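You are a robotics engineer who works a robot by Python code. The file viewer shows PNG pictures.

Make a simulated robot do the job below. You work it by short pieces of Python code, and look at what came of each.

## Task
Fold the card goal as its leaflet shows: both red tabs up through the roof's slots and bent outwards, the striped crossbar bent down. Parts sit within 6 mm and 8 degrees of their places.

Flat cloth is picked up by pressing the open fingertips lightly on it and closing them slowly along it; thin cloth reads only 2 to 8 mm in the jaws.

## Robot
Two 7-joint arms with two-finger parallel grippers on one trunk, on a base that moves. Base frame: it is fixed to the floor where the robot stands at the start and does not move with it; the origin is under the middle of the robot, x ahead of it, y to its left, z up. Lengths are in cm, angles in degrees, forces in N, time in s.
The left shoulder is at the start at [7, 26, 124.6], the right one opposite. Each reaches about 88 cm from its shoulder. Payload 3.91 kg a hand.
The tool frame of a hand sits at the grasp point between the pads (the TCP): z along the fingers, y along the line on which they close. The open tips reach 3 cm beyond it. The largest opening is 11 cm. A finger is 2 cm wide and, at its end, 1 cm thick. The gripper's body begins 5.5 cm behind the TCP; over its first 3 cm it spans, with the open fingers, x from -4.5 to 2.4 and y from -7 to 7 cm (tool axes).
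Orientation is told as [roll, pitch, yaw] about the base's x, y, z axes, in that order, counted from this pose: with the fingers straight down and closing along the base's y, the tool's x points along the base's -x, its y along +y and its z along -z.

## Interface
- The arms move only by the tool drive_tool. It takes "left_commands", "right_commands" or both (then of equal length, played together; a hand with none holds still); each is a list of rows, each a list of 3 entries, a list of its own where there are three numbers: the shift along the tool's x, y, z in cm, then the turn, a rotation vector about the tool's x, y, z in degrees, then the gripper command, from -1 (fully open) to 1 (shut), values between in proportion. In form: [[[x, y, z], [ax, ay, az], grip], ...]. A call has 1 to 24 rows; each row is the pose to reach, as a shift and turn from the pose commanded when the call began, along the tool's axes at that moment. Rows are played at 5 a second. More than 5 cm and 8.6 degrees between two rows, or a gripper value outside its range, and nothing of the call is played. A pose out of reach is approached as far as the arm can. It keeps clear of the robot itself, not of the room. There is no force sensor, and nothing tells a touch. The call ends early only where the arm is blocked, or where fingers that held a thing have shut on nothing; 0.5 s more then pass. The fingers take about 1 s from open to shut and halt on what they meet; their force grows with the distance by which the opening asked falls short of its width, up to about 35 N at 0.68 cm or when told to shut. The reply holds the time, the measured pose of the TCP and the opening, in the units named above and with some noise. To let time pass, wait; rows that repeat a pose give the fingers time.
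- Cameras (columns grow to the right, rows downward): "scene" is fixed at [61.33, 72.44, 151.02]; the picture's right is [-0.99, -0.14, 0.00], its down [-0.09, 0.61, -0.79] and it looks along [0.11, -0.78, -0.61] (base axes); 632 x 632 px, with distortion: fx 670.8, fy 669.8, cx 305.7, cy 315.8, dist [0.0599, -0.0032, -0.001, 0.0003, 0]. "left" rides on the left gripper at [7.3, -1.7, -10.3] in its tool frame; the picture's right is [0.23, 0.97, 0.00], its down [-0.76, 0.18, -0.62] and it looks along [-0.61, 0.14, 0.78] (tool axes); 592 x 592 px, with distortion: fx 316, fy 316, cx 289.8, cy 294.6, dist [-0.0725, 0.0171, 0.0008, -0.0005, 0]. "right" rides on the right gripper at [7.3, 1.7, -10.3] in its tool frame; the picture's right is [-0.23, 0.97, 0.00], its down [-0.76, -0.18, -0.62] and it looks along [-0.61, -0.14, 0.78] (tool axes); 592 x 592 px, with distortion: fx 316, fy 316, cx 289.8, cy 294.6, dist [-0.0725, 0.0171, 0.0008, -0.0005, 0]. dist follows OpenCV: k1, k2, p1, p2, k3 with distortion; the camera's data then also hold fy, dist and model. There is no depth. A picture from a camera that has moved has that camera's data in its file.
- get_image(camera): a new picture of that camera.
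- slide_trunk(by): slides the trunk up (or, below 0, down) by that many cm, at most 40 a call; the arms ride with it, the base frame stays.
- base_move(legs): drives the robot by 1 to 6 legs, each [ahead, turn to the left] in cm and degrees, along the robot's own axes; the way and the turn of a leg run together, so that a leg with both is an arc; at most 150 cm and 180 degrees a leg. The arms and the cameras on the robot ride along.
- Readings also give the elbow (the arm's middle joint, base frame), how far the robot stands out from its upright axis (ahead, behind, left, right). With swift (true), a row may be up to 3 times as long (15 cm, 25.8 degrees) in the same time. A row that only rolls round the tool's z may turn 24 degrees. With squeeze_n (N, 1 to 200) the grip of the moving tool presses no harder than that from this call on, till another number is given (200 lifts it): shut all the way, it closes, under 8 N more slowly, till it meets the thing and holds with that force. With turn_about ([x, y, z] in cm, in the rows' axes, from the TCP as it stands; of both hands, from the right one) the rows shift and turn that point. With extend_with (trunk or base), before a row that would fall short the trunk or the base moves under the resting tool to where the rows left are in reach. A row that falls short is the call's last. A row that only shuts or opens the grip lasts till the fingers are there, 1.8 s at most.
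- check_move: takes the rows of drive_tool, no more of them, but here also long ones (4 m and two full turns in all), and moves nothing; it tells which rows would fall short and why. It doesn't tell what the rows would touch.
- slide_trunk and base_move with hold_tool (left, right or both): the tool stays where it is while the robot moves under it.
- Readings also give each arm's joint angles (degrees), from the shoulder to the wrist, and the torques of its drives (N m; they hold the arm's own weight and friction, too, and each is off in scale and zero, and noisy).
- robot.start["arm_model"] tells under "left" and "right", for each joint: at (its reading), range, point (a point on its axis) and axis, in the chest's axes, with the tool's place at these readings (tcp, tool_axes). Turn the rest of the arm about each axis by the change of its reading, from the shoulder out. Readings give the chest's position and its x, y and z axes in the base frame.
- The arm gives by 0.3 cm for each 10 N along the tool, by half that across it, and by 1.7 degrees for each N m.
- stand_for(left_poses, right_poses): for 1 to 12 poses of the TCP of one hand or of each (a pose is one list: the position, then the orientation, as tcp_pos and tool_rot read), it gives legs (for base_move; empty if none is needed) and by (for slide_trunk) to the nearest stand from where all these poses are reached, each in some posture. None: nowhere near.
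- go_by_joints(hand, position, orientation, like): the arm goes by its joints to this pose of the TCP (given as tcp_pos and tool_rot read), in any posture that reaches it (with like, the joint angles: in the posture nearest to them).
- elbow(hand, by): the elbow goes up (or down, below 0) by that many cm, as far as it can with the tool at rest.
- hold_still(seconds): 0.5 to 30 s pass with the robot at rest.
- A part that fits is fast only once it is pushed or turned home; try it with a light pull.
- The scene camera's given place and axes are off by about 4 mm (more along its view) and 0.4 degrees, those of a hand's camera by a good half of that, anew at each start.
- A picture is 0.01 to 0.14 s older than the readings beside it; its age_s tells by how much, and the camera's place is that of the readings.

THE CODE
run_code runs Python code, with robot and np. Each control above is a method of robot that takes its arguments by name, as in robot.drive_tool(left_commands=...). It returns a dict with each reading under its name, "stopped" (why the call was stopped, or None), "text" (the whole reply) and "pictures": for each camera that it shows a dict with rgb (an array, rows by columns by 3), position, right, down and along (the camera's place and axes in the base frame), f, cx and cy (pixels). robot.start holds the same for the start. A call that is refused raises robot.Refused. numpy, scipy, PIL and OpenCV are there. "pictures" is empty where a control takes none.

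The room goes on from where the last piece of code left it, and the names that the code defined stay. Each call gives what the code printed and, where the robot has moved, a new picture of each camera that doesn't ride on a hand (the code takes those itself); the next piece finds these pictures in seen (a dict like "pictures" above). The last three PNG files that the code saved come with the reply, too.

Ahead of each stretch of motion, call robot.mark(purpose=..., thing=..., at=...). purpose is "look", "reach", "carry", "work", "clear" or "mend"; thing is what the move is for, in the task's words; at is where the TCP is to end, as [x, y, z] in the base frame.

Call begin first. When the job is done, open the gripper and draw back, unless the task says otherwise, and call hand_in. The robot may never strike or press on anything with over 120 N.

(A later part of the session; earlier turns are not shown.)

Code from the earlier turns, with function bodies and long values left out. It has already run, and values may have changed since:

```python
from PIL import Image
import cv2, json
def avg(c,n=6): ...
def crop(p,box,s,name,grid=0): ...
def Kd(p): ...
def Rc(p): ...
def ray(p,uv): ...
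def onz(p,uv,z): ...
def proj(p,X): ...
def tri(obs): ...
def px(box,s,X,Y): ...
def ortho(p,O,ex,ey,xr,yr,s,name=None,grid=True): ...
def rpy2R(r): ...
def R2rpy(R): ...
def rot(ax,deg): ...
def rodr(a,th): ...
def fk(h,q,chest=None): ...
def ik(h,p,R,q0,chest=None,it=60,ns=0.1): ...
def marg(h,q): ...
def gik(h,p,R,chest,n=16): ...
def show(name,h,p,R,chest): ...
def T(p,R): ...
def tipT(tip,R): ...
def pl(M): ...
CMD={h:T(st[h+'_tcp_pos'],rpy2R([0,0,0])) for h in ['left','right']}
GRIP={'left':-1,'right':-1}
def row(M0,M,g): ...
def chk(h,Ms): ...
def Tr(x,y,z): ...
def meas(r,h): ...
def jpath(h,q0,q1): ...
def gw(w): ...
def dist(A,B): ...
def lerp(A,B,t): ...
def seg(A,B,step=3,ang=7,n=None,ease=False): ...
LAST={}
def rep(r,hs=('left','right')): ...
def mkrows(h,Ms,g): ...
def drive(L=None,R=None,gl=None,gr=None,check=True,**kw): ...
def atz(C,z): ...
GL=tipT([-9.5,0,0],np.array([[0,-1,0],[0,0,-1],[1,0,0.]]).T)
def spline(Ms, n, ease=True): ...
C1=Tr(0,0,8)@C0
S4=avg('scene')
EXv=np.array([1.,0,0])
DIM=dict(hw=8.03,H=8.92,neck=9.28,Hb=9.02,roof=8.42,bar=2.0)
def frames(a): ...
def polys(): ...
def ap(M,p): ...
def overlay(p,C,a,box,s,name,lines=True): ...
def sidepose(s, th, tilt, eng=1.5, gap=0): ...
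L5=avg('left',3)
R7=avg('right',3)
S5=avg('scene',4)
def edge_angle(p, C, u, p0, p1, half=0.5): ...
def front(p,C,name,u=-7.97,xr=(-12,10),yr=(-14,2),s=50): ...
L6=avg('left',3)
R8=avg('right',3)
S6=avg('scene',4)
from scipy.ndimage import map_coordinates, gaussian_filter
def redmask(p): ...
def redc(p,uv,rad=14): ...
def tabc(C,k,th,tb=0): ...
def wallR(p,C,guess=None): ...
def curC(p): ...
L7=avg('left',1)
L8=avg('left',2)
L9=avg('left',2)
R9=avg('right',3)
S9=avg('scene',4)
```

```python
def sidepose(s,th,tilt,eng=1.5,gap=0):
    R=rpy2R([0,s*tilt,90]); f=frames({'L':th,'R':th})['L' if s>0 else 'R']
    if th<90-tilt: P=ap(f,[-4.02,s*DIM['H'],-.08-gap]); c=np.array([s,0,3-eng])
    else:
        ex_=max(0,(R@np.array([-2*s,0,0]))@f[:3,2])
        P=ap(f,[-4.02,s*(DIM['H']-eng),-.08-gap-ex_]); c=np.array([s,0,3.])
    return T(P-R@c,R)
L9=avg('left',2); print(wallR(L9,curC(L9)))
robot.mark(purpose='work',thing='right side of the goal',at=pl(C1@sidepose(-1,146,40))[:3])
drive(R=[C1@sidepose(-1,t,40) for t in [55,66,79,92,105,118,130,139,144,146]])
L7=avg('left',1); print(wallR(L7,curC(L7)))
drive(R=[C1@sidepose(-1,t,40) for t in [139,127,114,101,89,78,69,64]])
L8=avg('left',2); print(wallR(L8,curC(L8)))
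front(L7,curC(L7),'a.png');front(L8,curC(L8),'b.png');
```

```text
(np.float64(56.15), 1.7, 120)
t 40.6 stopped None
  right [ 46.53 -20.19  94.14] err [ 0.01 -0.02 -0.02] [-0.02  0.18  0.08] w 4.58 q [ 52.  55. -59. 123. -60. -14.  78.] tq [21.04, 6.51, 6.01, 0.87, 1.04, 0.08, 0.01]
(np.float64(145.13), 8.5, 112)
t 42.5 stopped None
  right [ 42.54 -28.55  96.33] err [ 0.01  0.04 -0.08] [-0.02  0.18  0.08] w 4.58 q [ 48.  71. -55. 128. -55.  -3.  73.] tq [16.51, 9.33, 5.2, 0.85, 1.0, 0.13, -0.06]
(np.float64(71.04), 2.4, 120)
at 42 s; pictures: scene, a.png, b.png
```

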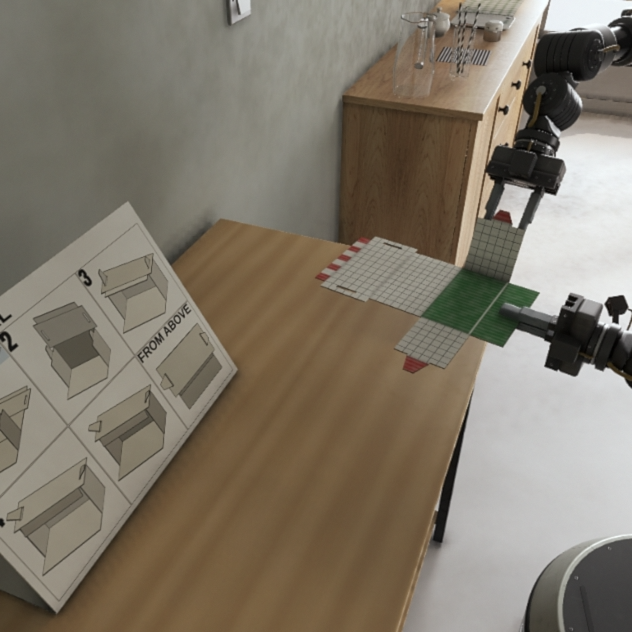

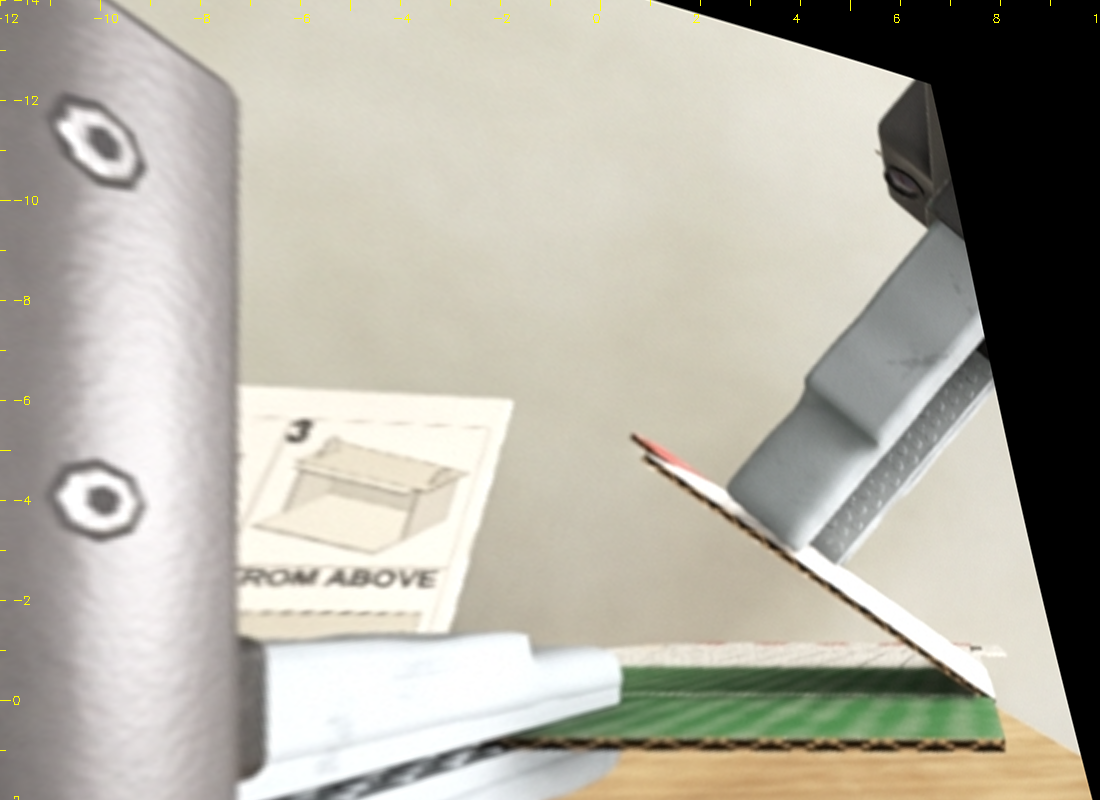

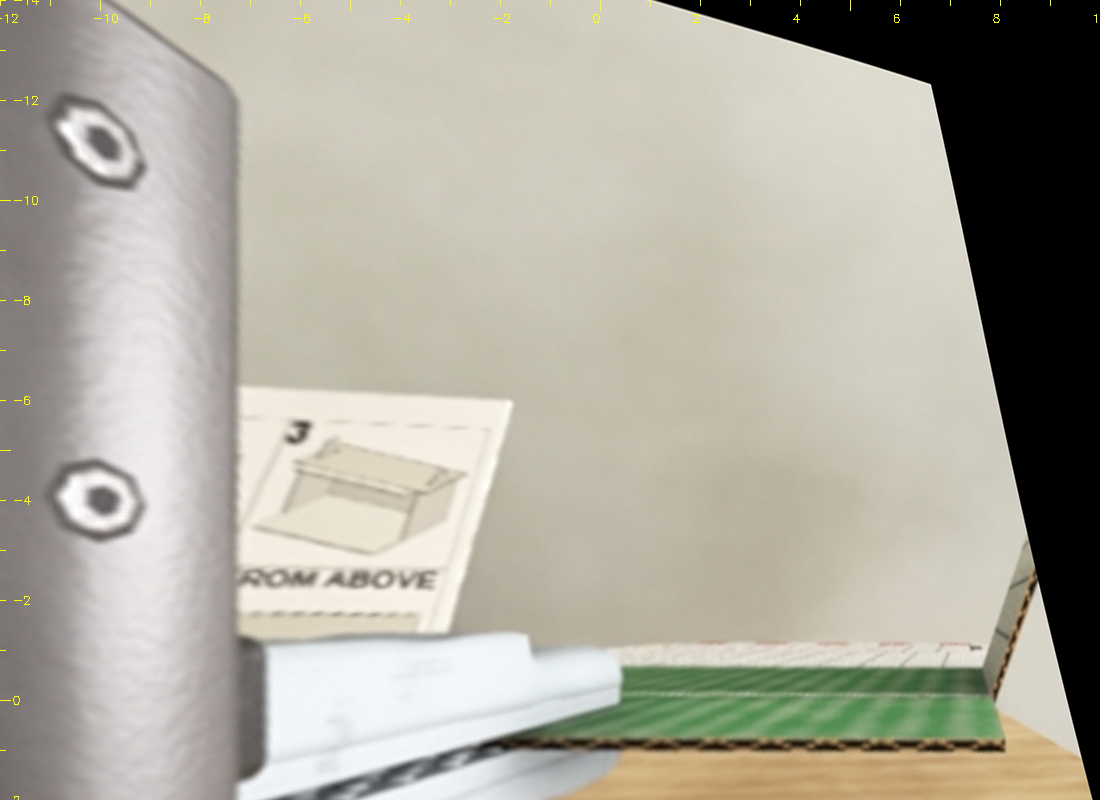

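```python
def wallR(p,C=None,guess=None):
    C=curC(p); best=None
    for th in np.arange(55,150,1.) if guess is None else np.arange(guess-4,min(guess+4,179),.5):
        rr=np.linspace(.8 if th<150 else 3,2.0 if th<72 else 3.0 if th<80 else 4.5 if th<150 else 7,60); uv=proj(p,ap(C,np.c_[np.full(60,-7.97),-7.84-rr*np.cos(np.radians(th)),rr*np.sin(np.radians(th))]))
        v=map_coordinates(p['rgb'][...,2].astype(float),uv[:,::-1].T,order=1,cval=255).mean()
        if best is None or v<best[0]: best=(v,th)
    th=best[1]; d=np.array([-np.cos(np.radians(th)),np.sin(np.radians(th))]); b=np.array([-7.84,0])
    rm=8.5 if th<160 else 7
    while proj(p,ap(C,[-7.97,*(b+d*rm)]))[0,1]<4: rm-=.1
    a,p0,p1,n=edge_angle(p,C,-7.97,b+d*(2.5 if th>150 else .8 if th>85 else .2),b+d*rm,.2)
    return float(round(180-a+.25,2)),round(rm,1),n
def floorshift(p):
    g=lambda q:(lambda a:a[...,1]/a.sum(2))(q['rgb'].astype(np.float32)+5)[110:210,280:345]
    return np.array(cv2.phaseCorrelate(g(L5),g(p),cv2.createHanningWindow((65,100),cv2.CV_32F))[0])
print('free',LAST['r']['left_joint torques'])
robot.mark(purpose='work',thing='right side of the goal',at=pl(C1@sidepose(-1,176,40))[:3])
r=drive(R=[C1@sidepose(-1,t,40) for t in [71,83,97,111,125,138,148,154,156]]); print(r['left_joint torques'])
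La=avg('left',1); print(wallR(La,guess=155),floorshift(La),floorshift(L7),floorshift(L8))
front(La,curC(La),'a.png',xr=(-4,10),yr=(-6,2),s=90);
```

```text
free [10.31, -6.3, 1.85, 5.59, 0.13, 1.06, 0.04]
t 44.6 stopped None
  right [ 46.72 -19.72  93.35] err [-0.03 -0.03 -0.02] [-0.06  0.11  0.11] w 4.58 q [ 51.  53. -58. 122. -60. -14.  77.] tq [21.32, 6.1, 6.07, 1.54, 0.95, 0.05, 0.01]
[11.28, -6.25, 2.02, 5.62, -0.01, 1.12, 0.08]
(155.22, 8.5, 120) [0.22 0.11] [-0.04 -0.11] [0.17 0.05]
at 45 s; pictures: scene, a.png
```

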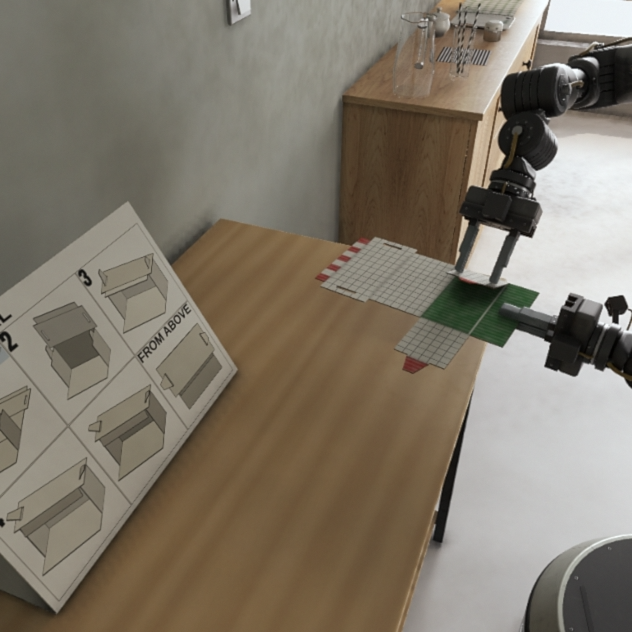

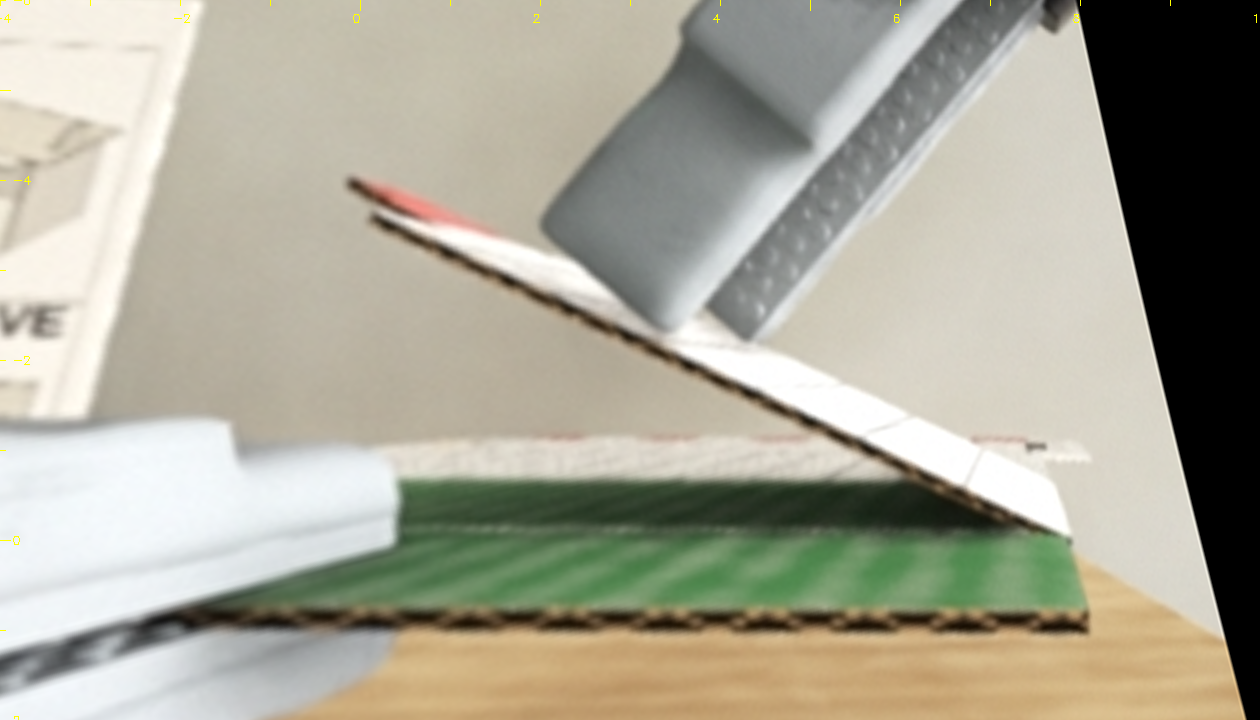

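```python
for a,b in [(161,165),(169,172),(175,177)]:
    r=drive(R=[C1@sidepose(-1,t,40) for t in [a,b]]); print(r['left_joint torques'],r['left_tcp_pos'],r['left_tool_rot'])
    La=avg('left',1); w=wallR(La,guess=b-1); fs=floorshift(La); print(b,w,fs,edge_angle(La,curC(La),-13,(-7.3,0),(-1.5,0))[0])
    if w[0]<b-2.5 or abs(fs).max()>1: break
front(La,curC(La),'a.png',xr=(-4,10),yr=(-6,2),s=90);
```

```text
t 45.4 stopped None
  right [ 46.8  -19.35  92.62] err [-0.12 -0.03  0.03] [-0.02  0.18 -0.02] w 4.58 q [ 51.  53. -60. 121. -58. -15.  76.] tq [21.73, 5.74, 5.86, 1.59, 0.9, 0.0, 0.0]
[9.83, -6.57, 1.52, 5.58, 0.02, 1.15, 0.06] [40.89, -12.2, 87.95] [-89.9, -0.1, 64.6]
165 (163.33, 7, 102) [ 0.11 -0.03] 0.2635357788067929
t 46.4 stopped None
  right [ 46.91 -19.04  91.77] err [-0.12  0.05 -0.17] [-0.02  0.18 -0.02] w 4.58 q [ 50.  52. -60. 120. -58. -16.  75.] tq [22.58, 5.23, 5.49, 1.75, 0.93, 0.1, -0.05]
[10.69, -6.18, 1.81, 5.55, 0.04, 1.2, 0.07] [40.88, -12.2, 87.96] [-89.9, 0.0, 64.6]
172 (180.12, 7, 105) [-0.05  0.34] 0.2660259640395956
t 47.1 stopped None
  right [ 47.09 -18.93  91.54] err [-0.01  0.02  0.09] [0.01 0.25 0.14] w 4.58 q [ 50.  52. -60. 120. -57. -16.  74.] tq [19.89, 5.27, 4.99, 1.59, 0.85, 0.07, -0.06]
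[11.64, -8.83, 1.36, 7.27, -0.81, 2.01, 0.1] [41.0, -12.21, 87.97] [-89.3, -0.1, 65.1]
177 (179.74, 7, 99) [ 0.12 -0.07] 0.36938036136319674
at 47 s; pictures: scene, a.png
```

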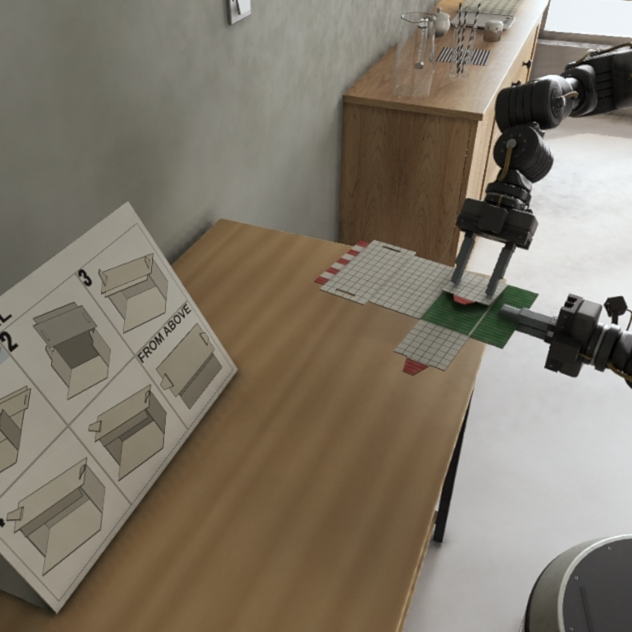

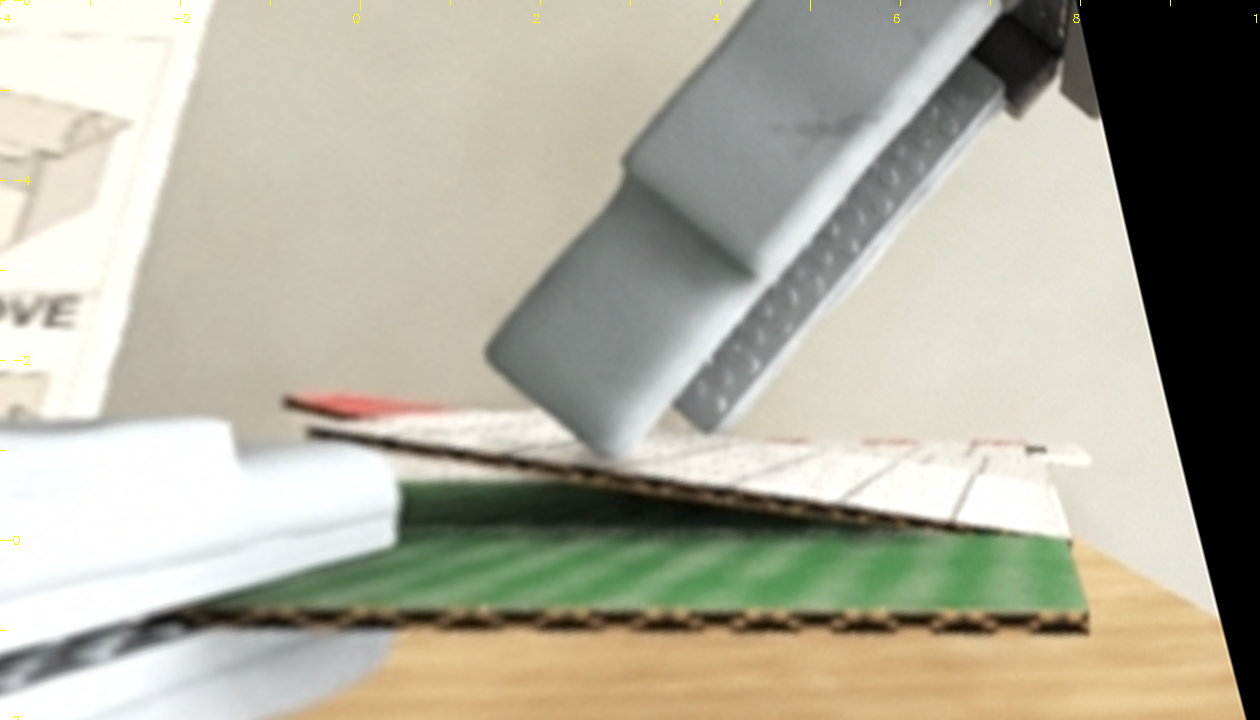

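```python
robot.mark(purpose='clear',thing='right side of the goal',at=pl(C1@sidepose(-1,76,40))[:3])
r=drive(R=[C1@sidepose(-1,t,40) for t in [171,160,146,131,116,102,90,81,76]]); print(r['left_joint torques'],r['left_tcp_pos'],r['left_tool_rot'])
L8=avg('left',2); print(wallR(L8),floorshift(L8))
front(L8,curC(L8),'b.png');
R9=avg('right',3); overlay(R9,C1,{'R':85},(0,0,592,400),2,'c.png')
```

```text
t 49.3 stopped None
  right [ 43.21 -27.18  97.05] err [0.06 0.1  0.09] [-0.06  0.11  0.01] w 4.57 q [ 50.  68. -54. 129. -57.  -4.  76.] tq [17.08, 8.43, 5.64, 0.5, 1.05, 0.28, -0.09]
[9.98, -6.57, 1.96, 5.56, 0.18, 1.05, 0.04] [40.83, -12.21, 88.04] [-90.0, 0.0, 64.6]
(93.17, 7.9, 120) [ 0.11 -0.08]
at 49 s; pictures: scene, b.png, c.png
```

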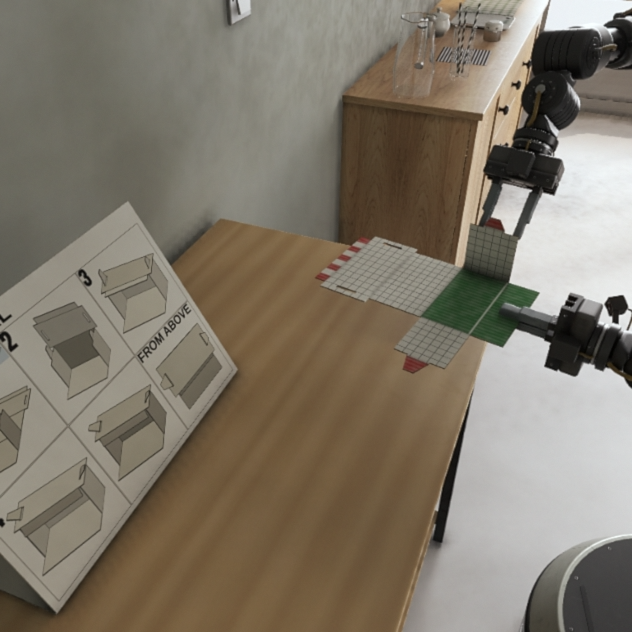

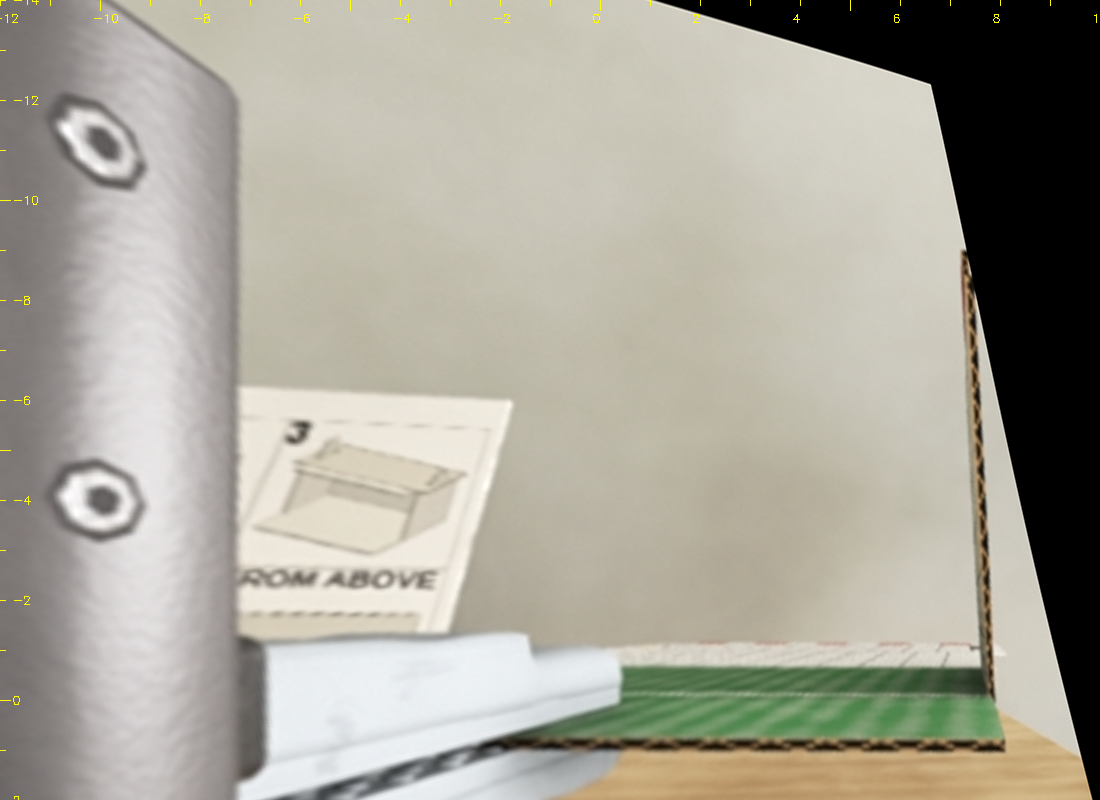

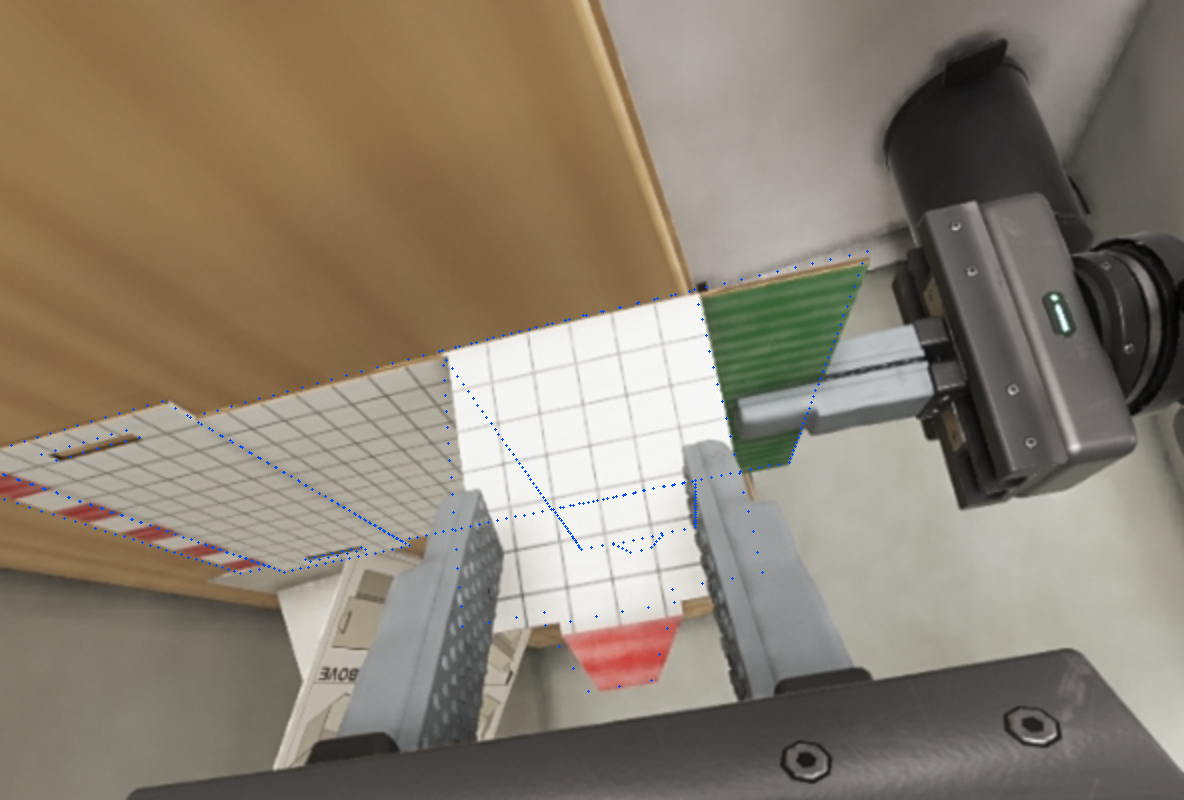

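```python
def Croll(a): return C1@T([0,0,0],rot(EXv,a+1e-9))
A=Croll(40)@Tr(0,.2,-.8)@sidepose(1,0,35)
K1=C1@tipT([-4.02,-10.3,12],rpy2R([0,-36,90])); K2=Tr(0,0,5)@A
Rp=spline([CMD['right'],K1,K2,A],18)
ro=np.r_[0,0,0,0,40*(lambda t:.4*t+.6*(3*t**2-2*t**3))(np.arange(1,10)/9),[40]*5]
Lp=[Croll(a)@GL for a in ro]
for a,M in zip(ro,Rp): print(round(a),ap(np.linalg.inv(Croll(a))@M,[0,0,3]),end='; ')
ths=np.r_[0,5,np.linspace(13,157,14),165,169]
def Lfold(t): 
    k=np.clip((t-40)/130,0,1); return Croll(40-15*k),sidepose(1,t,35-25*k)
print(robot.check_move(left_commands=[row(CMD['left'],M,1) for M in [Lp[3],Lp[-1],Lp[-1]]+[Lfold(t)[0]@GL for t in ths]],right_commands=[row(CMD['right'],M,GRIP['right']) for M in [K1,K2,A]+[Lfold(t)[0]@Lfold(t)[1] for t in ths]])['text'])
robot.mark(purpose='reach',thing='left side of the goal',at=pl(A)[:3])
drive(L=Lp,R=Rp)
L8=avg('left',2); print(wallR(L8),floorshift(L8))
R9=avg('right',3); overlay(R9,Croll(40),{'R':93},(0,0,592,400),2,'c.png')
S9=avg('scene',4); overlay(S9,Croll(40),{'R':93},(300,180,580,400),4,'b.png')
```

```text
0 [ -4.02 -10.59   7.71]; 0 [ -4.02 -10.49   9.18]; 0 [ -4.02 -10.37  10.91]; 0 [-4.02 -9.41 12.  ]; 3 [-4.02 -6.81 12.51]; 7 [-4.02 -3.7  12.84]; 12 [-4.02 -0.26 12.8 ]; 17 [-4.02  3.33 12.23]; 23 [-4.02  6.85 11.05]; 28 [-4.02 10.12  9.35]; 33 [-4.02 12.99  7.28]; 37 [-4.02 15.42  5.11]; 40 [-4.02 17.46  3.14]; 40 [-4.02 19.16  1.95]; 40 [-4.02 19.65  0.71]; 40 [-4.02 18.86 -0.6 ]; 40 [-4.02 17.88 -1.76]; 40 [-4.02 17.11 -2.68]; every row is in reach
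t 53.4 stopped None
  left [ 40.84 -12.32  88.17] err [-0.04 -0.06  0.05] [-0.12 -0.03 -0.01] w 0.08 q [ 18.  -1. -96.  92.  70. -18.  56.] tq [11.54, -6.01, 2.33, 5.05, 0.22, 1.09, 0.09]
  right [ 54.85  -2.75 100.15] err [ 0.07 -0.02  0.1 ] [-0.09  0.04 -0.05] w 4.57 q [ 103.    4. -108.   85.  -69.   13.  108.] tq [33.98, 1.65, 5.48, -1.53, 0.12, -0.25, -0.08]
(89.16, 5.4, 120) [0.11 0.06]
at 53 s; pictures: scene, c.png, b.png
```

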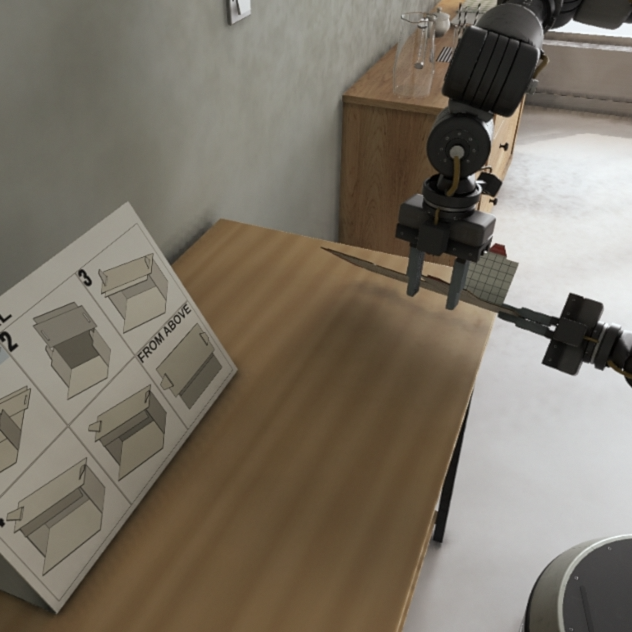

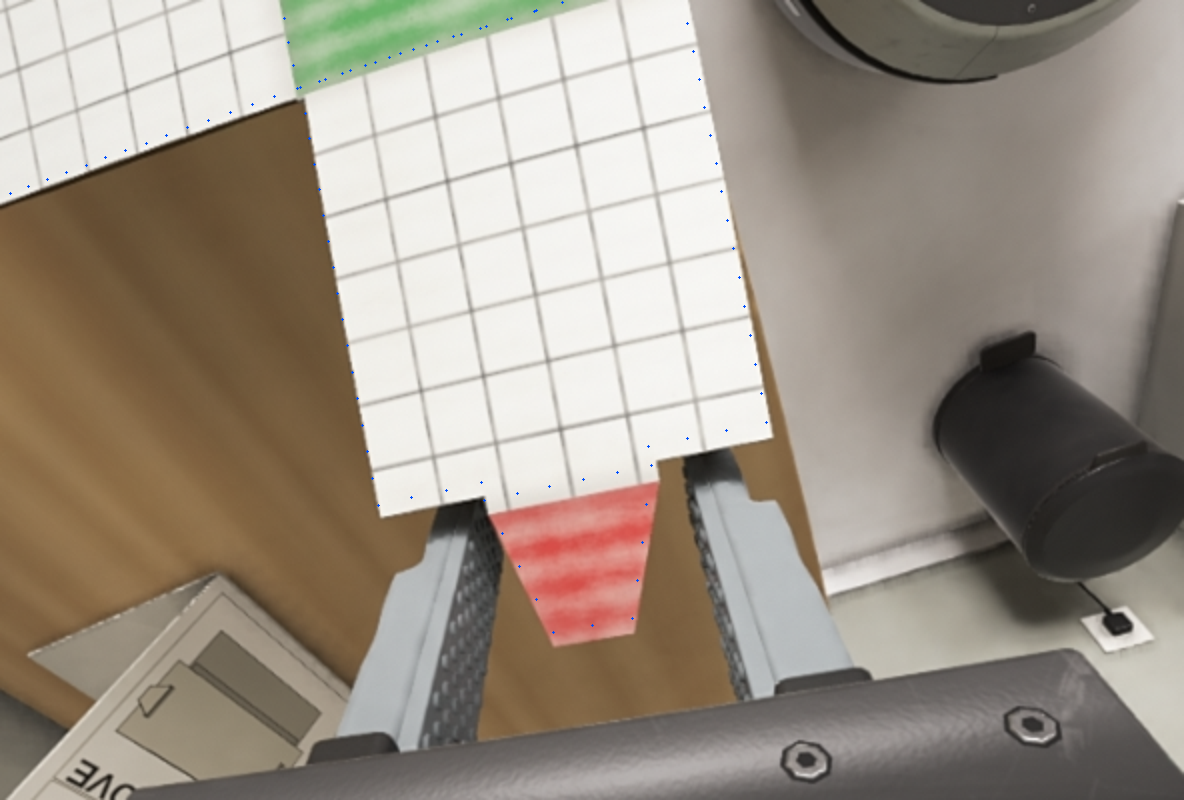

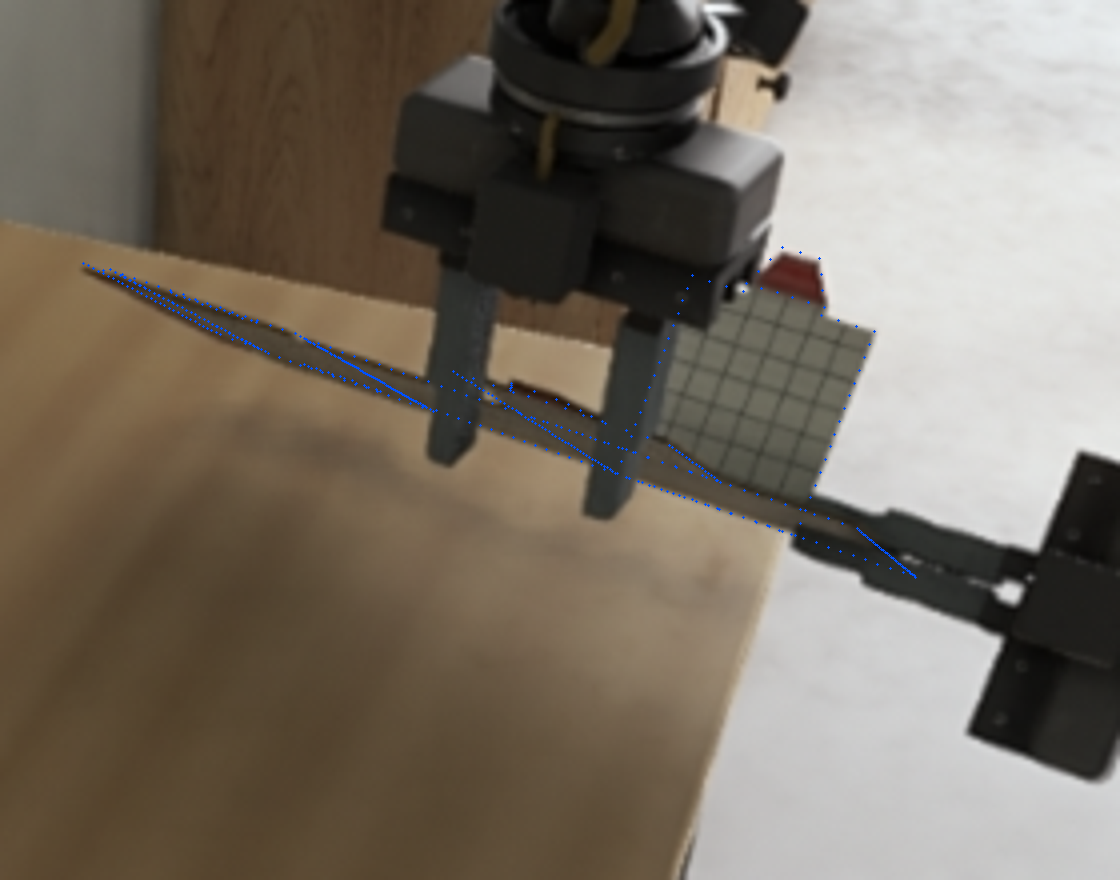

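```python
ths=np.r_[0,5,np.linspace(13,157,14),165,170,172]
robot.mark(purpose='work',thing='left side of the goal',at=pl(Lfold(172)[0]@Lfold(172)[1])[:3])
r=drive(L=[Lfold(t)[0]@GL for t in ths],R=[Lfold(t)[0]@Lfold(t)[1] for t in ths])
La=avg('left',1); print(wallR(La),floorshift(La))
front(La,curC(La),'a.png',xr=(-8,10),yr=(-8,2),s=70);
R9=avg('right',1); overlay(R9,Croll(25),{'R':90,'L':172},(0,0,592,400),2,'c.png')
```

```text
t 57.6 stopped None
  left [ 40.94 -12.37  88.15] err [ 0.06 -0.11  0.03] [ 0.05 -0.12 -0.19] w 0.08 q [ 17.  -0. -93.  92.  67. -16.  70.] tq [11.66, -6.21, 2.19, 5.6, 0.28, 1.15, 0.02]
  right [ 48.71 -15.54  92.68] err [0.02 0.06 0.04] [ 0.04  0.09 -0.02] w 4.57 q [  93.   32. -109.  114.  -58.   -8.  105.] tq [29.45, 0.05, 5.41, -0.09, 0.44, -0.23, -0.02]
(89.05, 5.4, 120) [0.19 0.08]
at 58 s; pictures: scene, a.png, c.png
```

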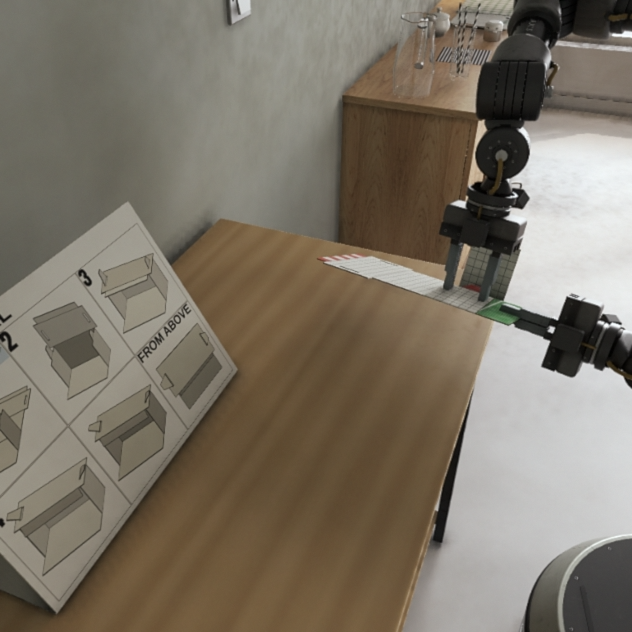

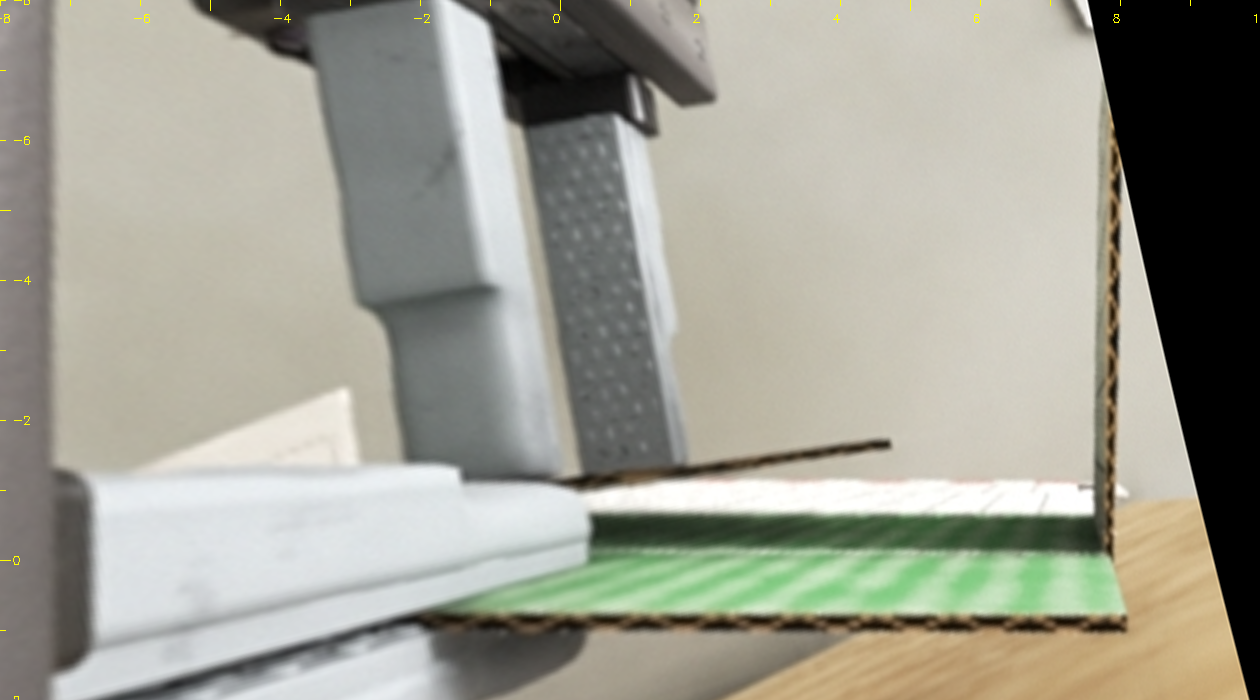

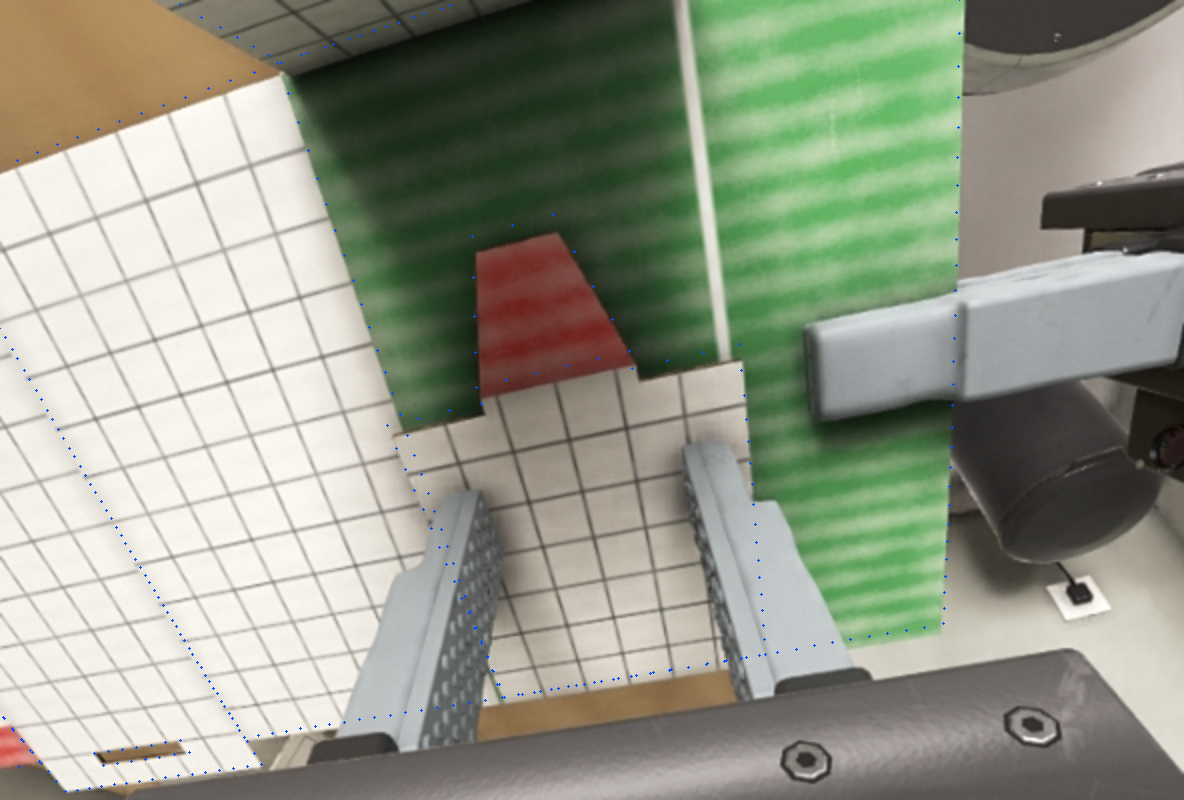

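```python
ths=[167,157,144,130,116,102,90,81,75]
ro=np.linspace(25,15,10)[1:]
Rp=[Croll(a)@sidepose(1,t,10) for a,t in zip(ro,ths)]
robot.mark(purpose='clear',thing='left side of the goal',at=pl(Rp[-1])[:3])
r=drive(L=[Croll(a)@GL for a in ro],R=Rp)
Lb=avg('left',1); print(wallR(Lb))
robot.hold_still(seconds=3)
Lc=avg('left',3); print(wallR(Lc))
Image.fromarray(np.hstack([front(p,curC(p),None,u=-.08,xr=(-17,-5),yr=(-16,2),s=55) for p in [Lb,Lc]])).save('a.png')
R9=avg('right',2); overlay(R9,Croll(15),{'R':89,'L':89},(0,0,592,400),2,'c.png')
S9=avg('scene',4); overlay(S9,Croll(15),{'R':89,'L':89},(300,180,580,400),4,'b.png')
```

```text
t 60.1 stopped None
  left [ 40.94 -12.35  88.11] err [ 0.06 -0.09 -0.01] [0.22 0.   0.08] w 0.08 q [ 16.  -0. -92.  92.  66. -16.  79.] tq [11.5, -5.84, 1.91, 5.42, 0.12, 1.06, 0.04]
  right [ 52.27  -8.07 100.64] err [-0.   -0.04 -0.06] [-0.22 -0.   -0.16] w 4.57 q [ 104.   13. -107.   98.  -70.   10.  111.] tq [33.54, 0.53, 5.36, -1.51, 0.2, -0.17, 0.02]
(89.05, 5.4, 120)
(89.05, 5.4, 120)
at 63 s; pictures: scene, a.png, c.png, b.png
```

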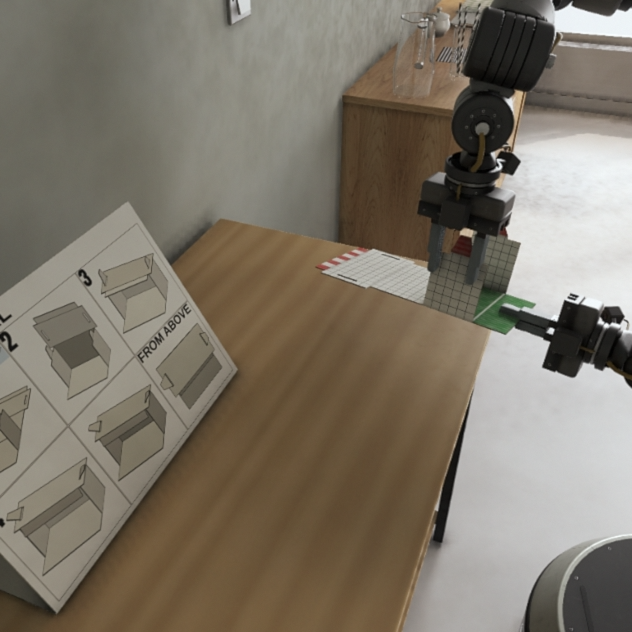

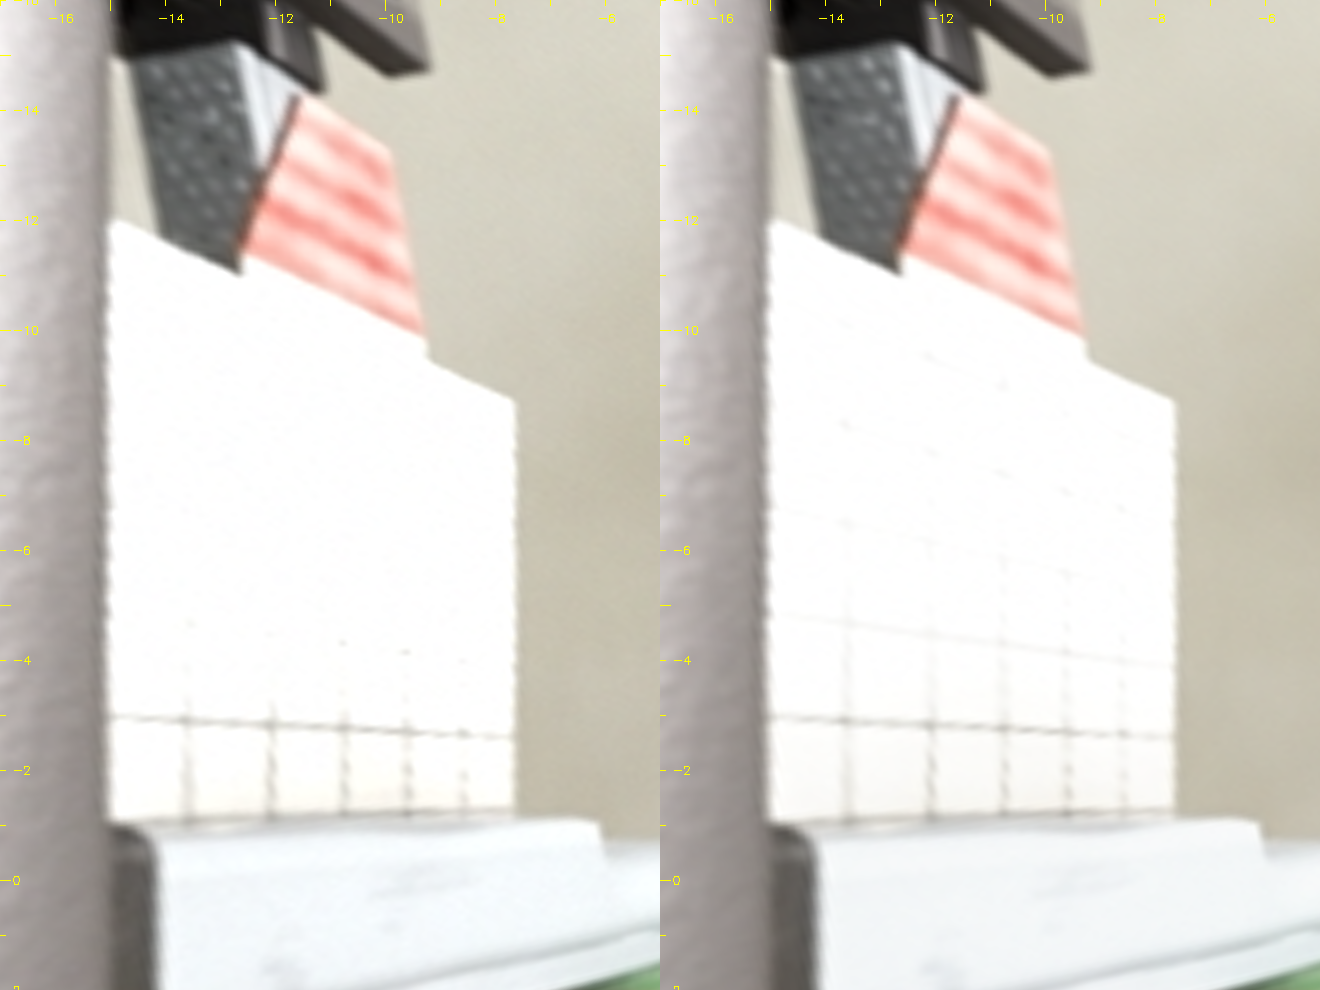

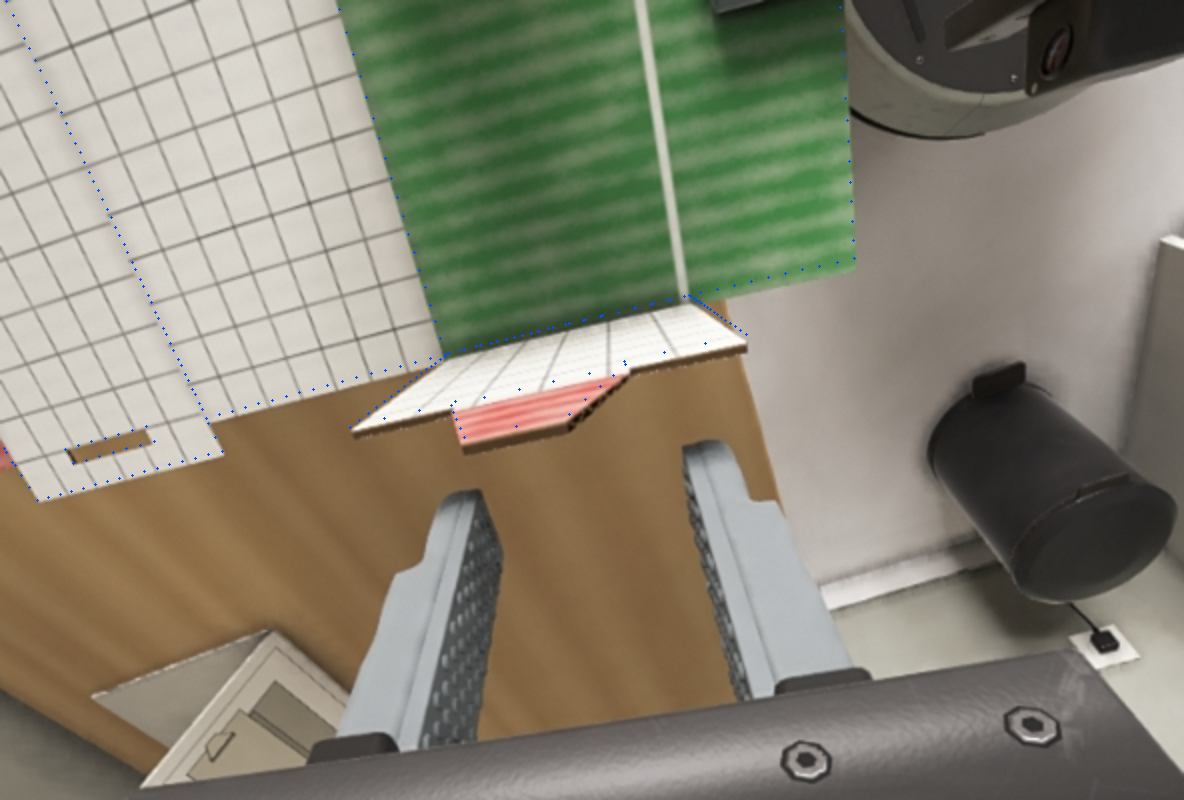

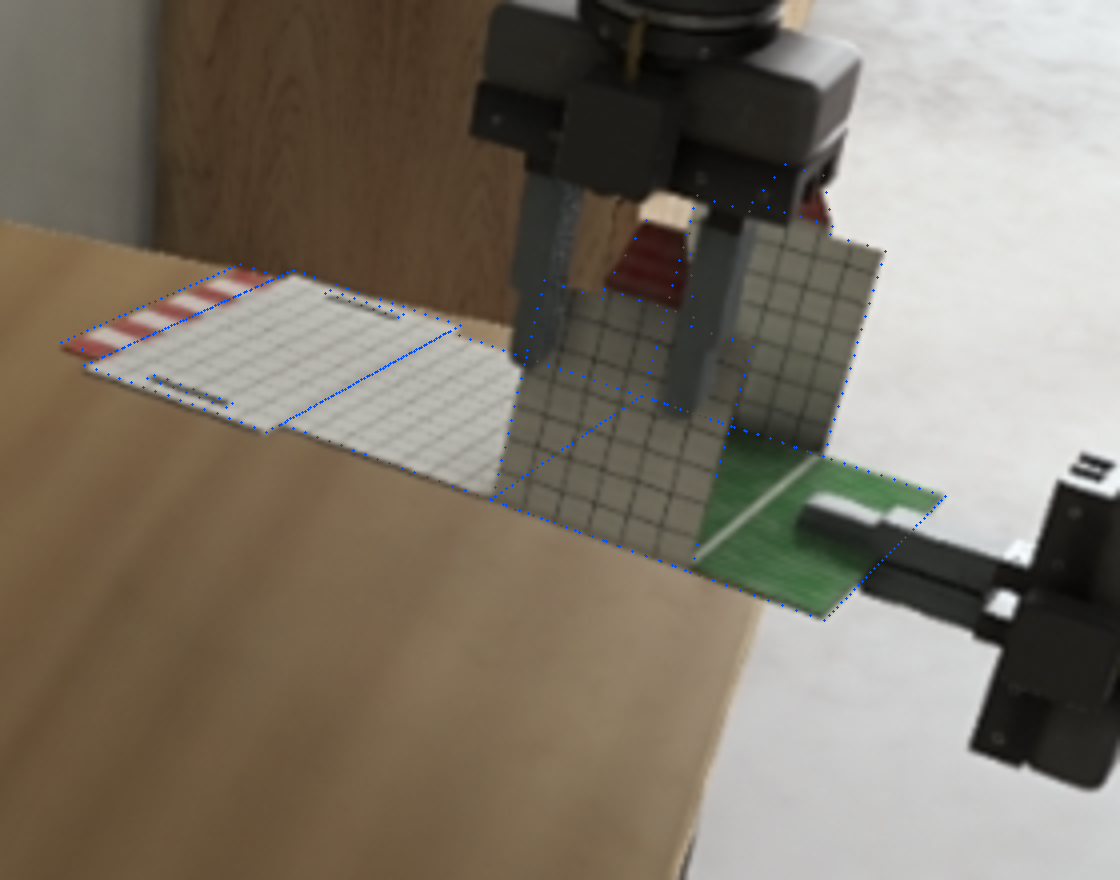

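```python
def wallL(p,z0=1.6,z1=8.3,v0=6,v1=9.5):
    C=curC(p); a=front(p,C,None,u=-.08,xr=(-v1-1,-v0),yr=(-z1-1,-z0),s=100)[100:,100:].astype(np.float32)[...,2]
    g=np.abs(np.gradient(gaussian_filter(a,(10,4)),axis=1)); g[:,:8]=0; x=g.argmax(1)/100; z=z1-np.arange(len(x))/100
    ok=np.ones(len(x),bool)
    for i in range(4): c=np.polyfit(z[ok],v1-x[ok],1); e=abs(np.polyval(c,z)-v1+x); ok=e<max(.03,2*np.median(e))
    return float(round(90-np.degrees(np.arctan(c[0]))-.25,2)),float(round(c[1],2))
print(wallL(Lb),wallL(Lc))
C2=Croll(15)
A=C2@sidepose(-1,84,22,eng=.9)
K1=C2@tipT([-4.02,10.9,12],rpy2R([0,8,90])); K2=C2@tipT([-4.02,-10.8,12],rpy2R([0,-22,90]))
robot.mark(purpose='reach',thing='right side of the goal',at=pl(A)[:3])
drive(R=spline([CMD['right'],K1,K2,C2@sidepose(-1,82,22,eng=.9)],14)+[C2@sidepose(-1,t,22,eng=.9) for t in [86,88.5,89.5]])
Ld=avg('left',2); print(wallR(Ld),wallL(Ld)); front(Ld,curC(Ld),'a.png');
R9=avg('right',2); overlay(R9,C2,{'R':89.5,'L':90},(0,0,592,400),2,'c.png')
```

```text
(90.03, 7.67) (89.91, 7.66)
t 66.6 stopped None
  right [ 43.13 -27.3   95.43] err [-0.03 -0.04 -0.11] [-0.11  0.23 -0.23] w 4.57 q [  88.   69. -106.  128.  -39.   -5.   78.] tq [19.52, 0.24, 5.86, 0.27, 0.98, 0.02, 0.0]
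(89.3, 5.4, 120) (89.62, 7.67)
at 67 s; pictures: scene, a.png, c.png
```

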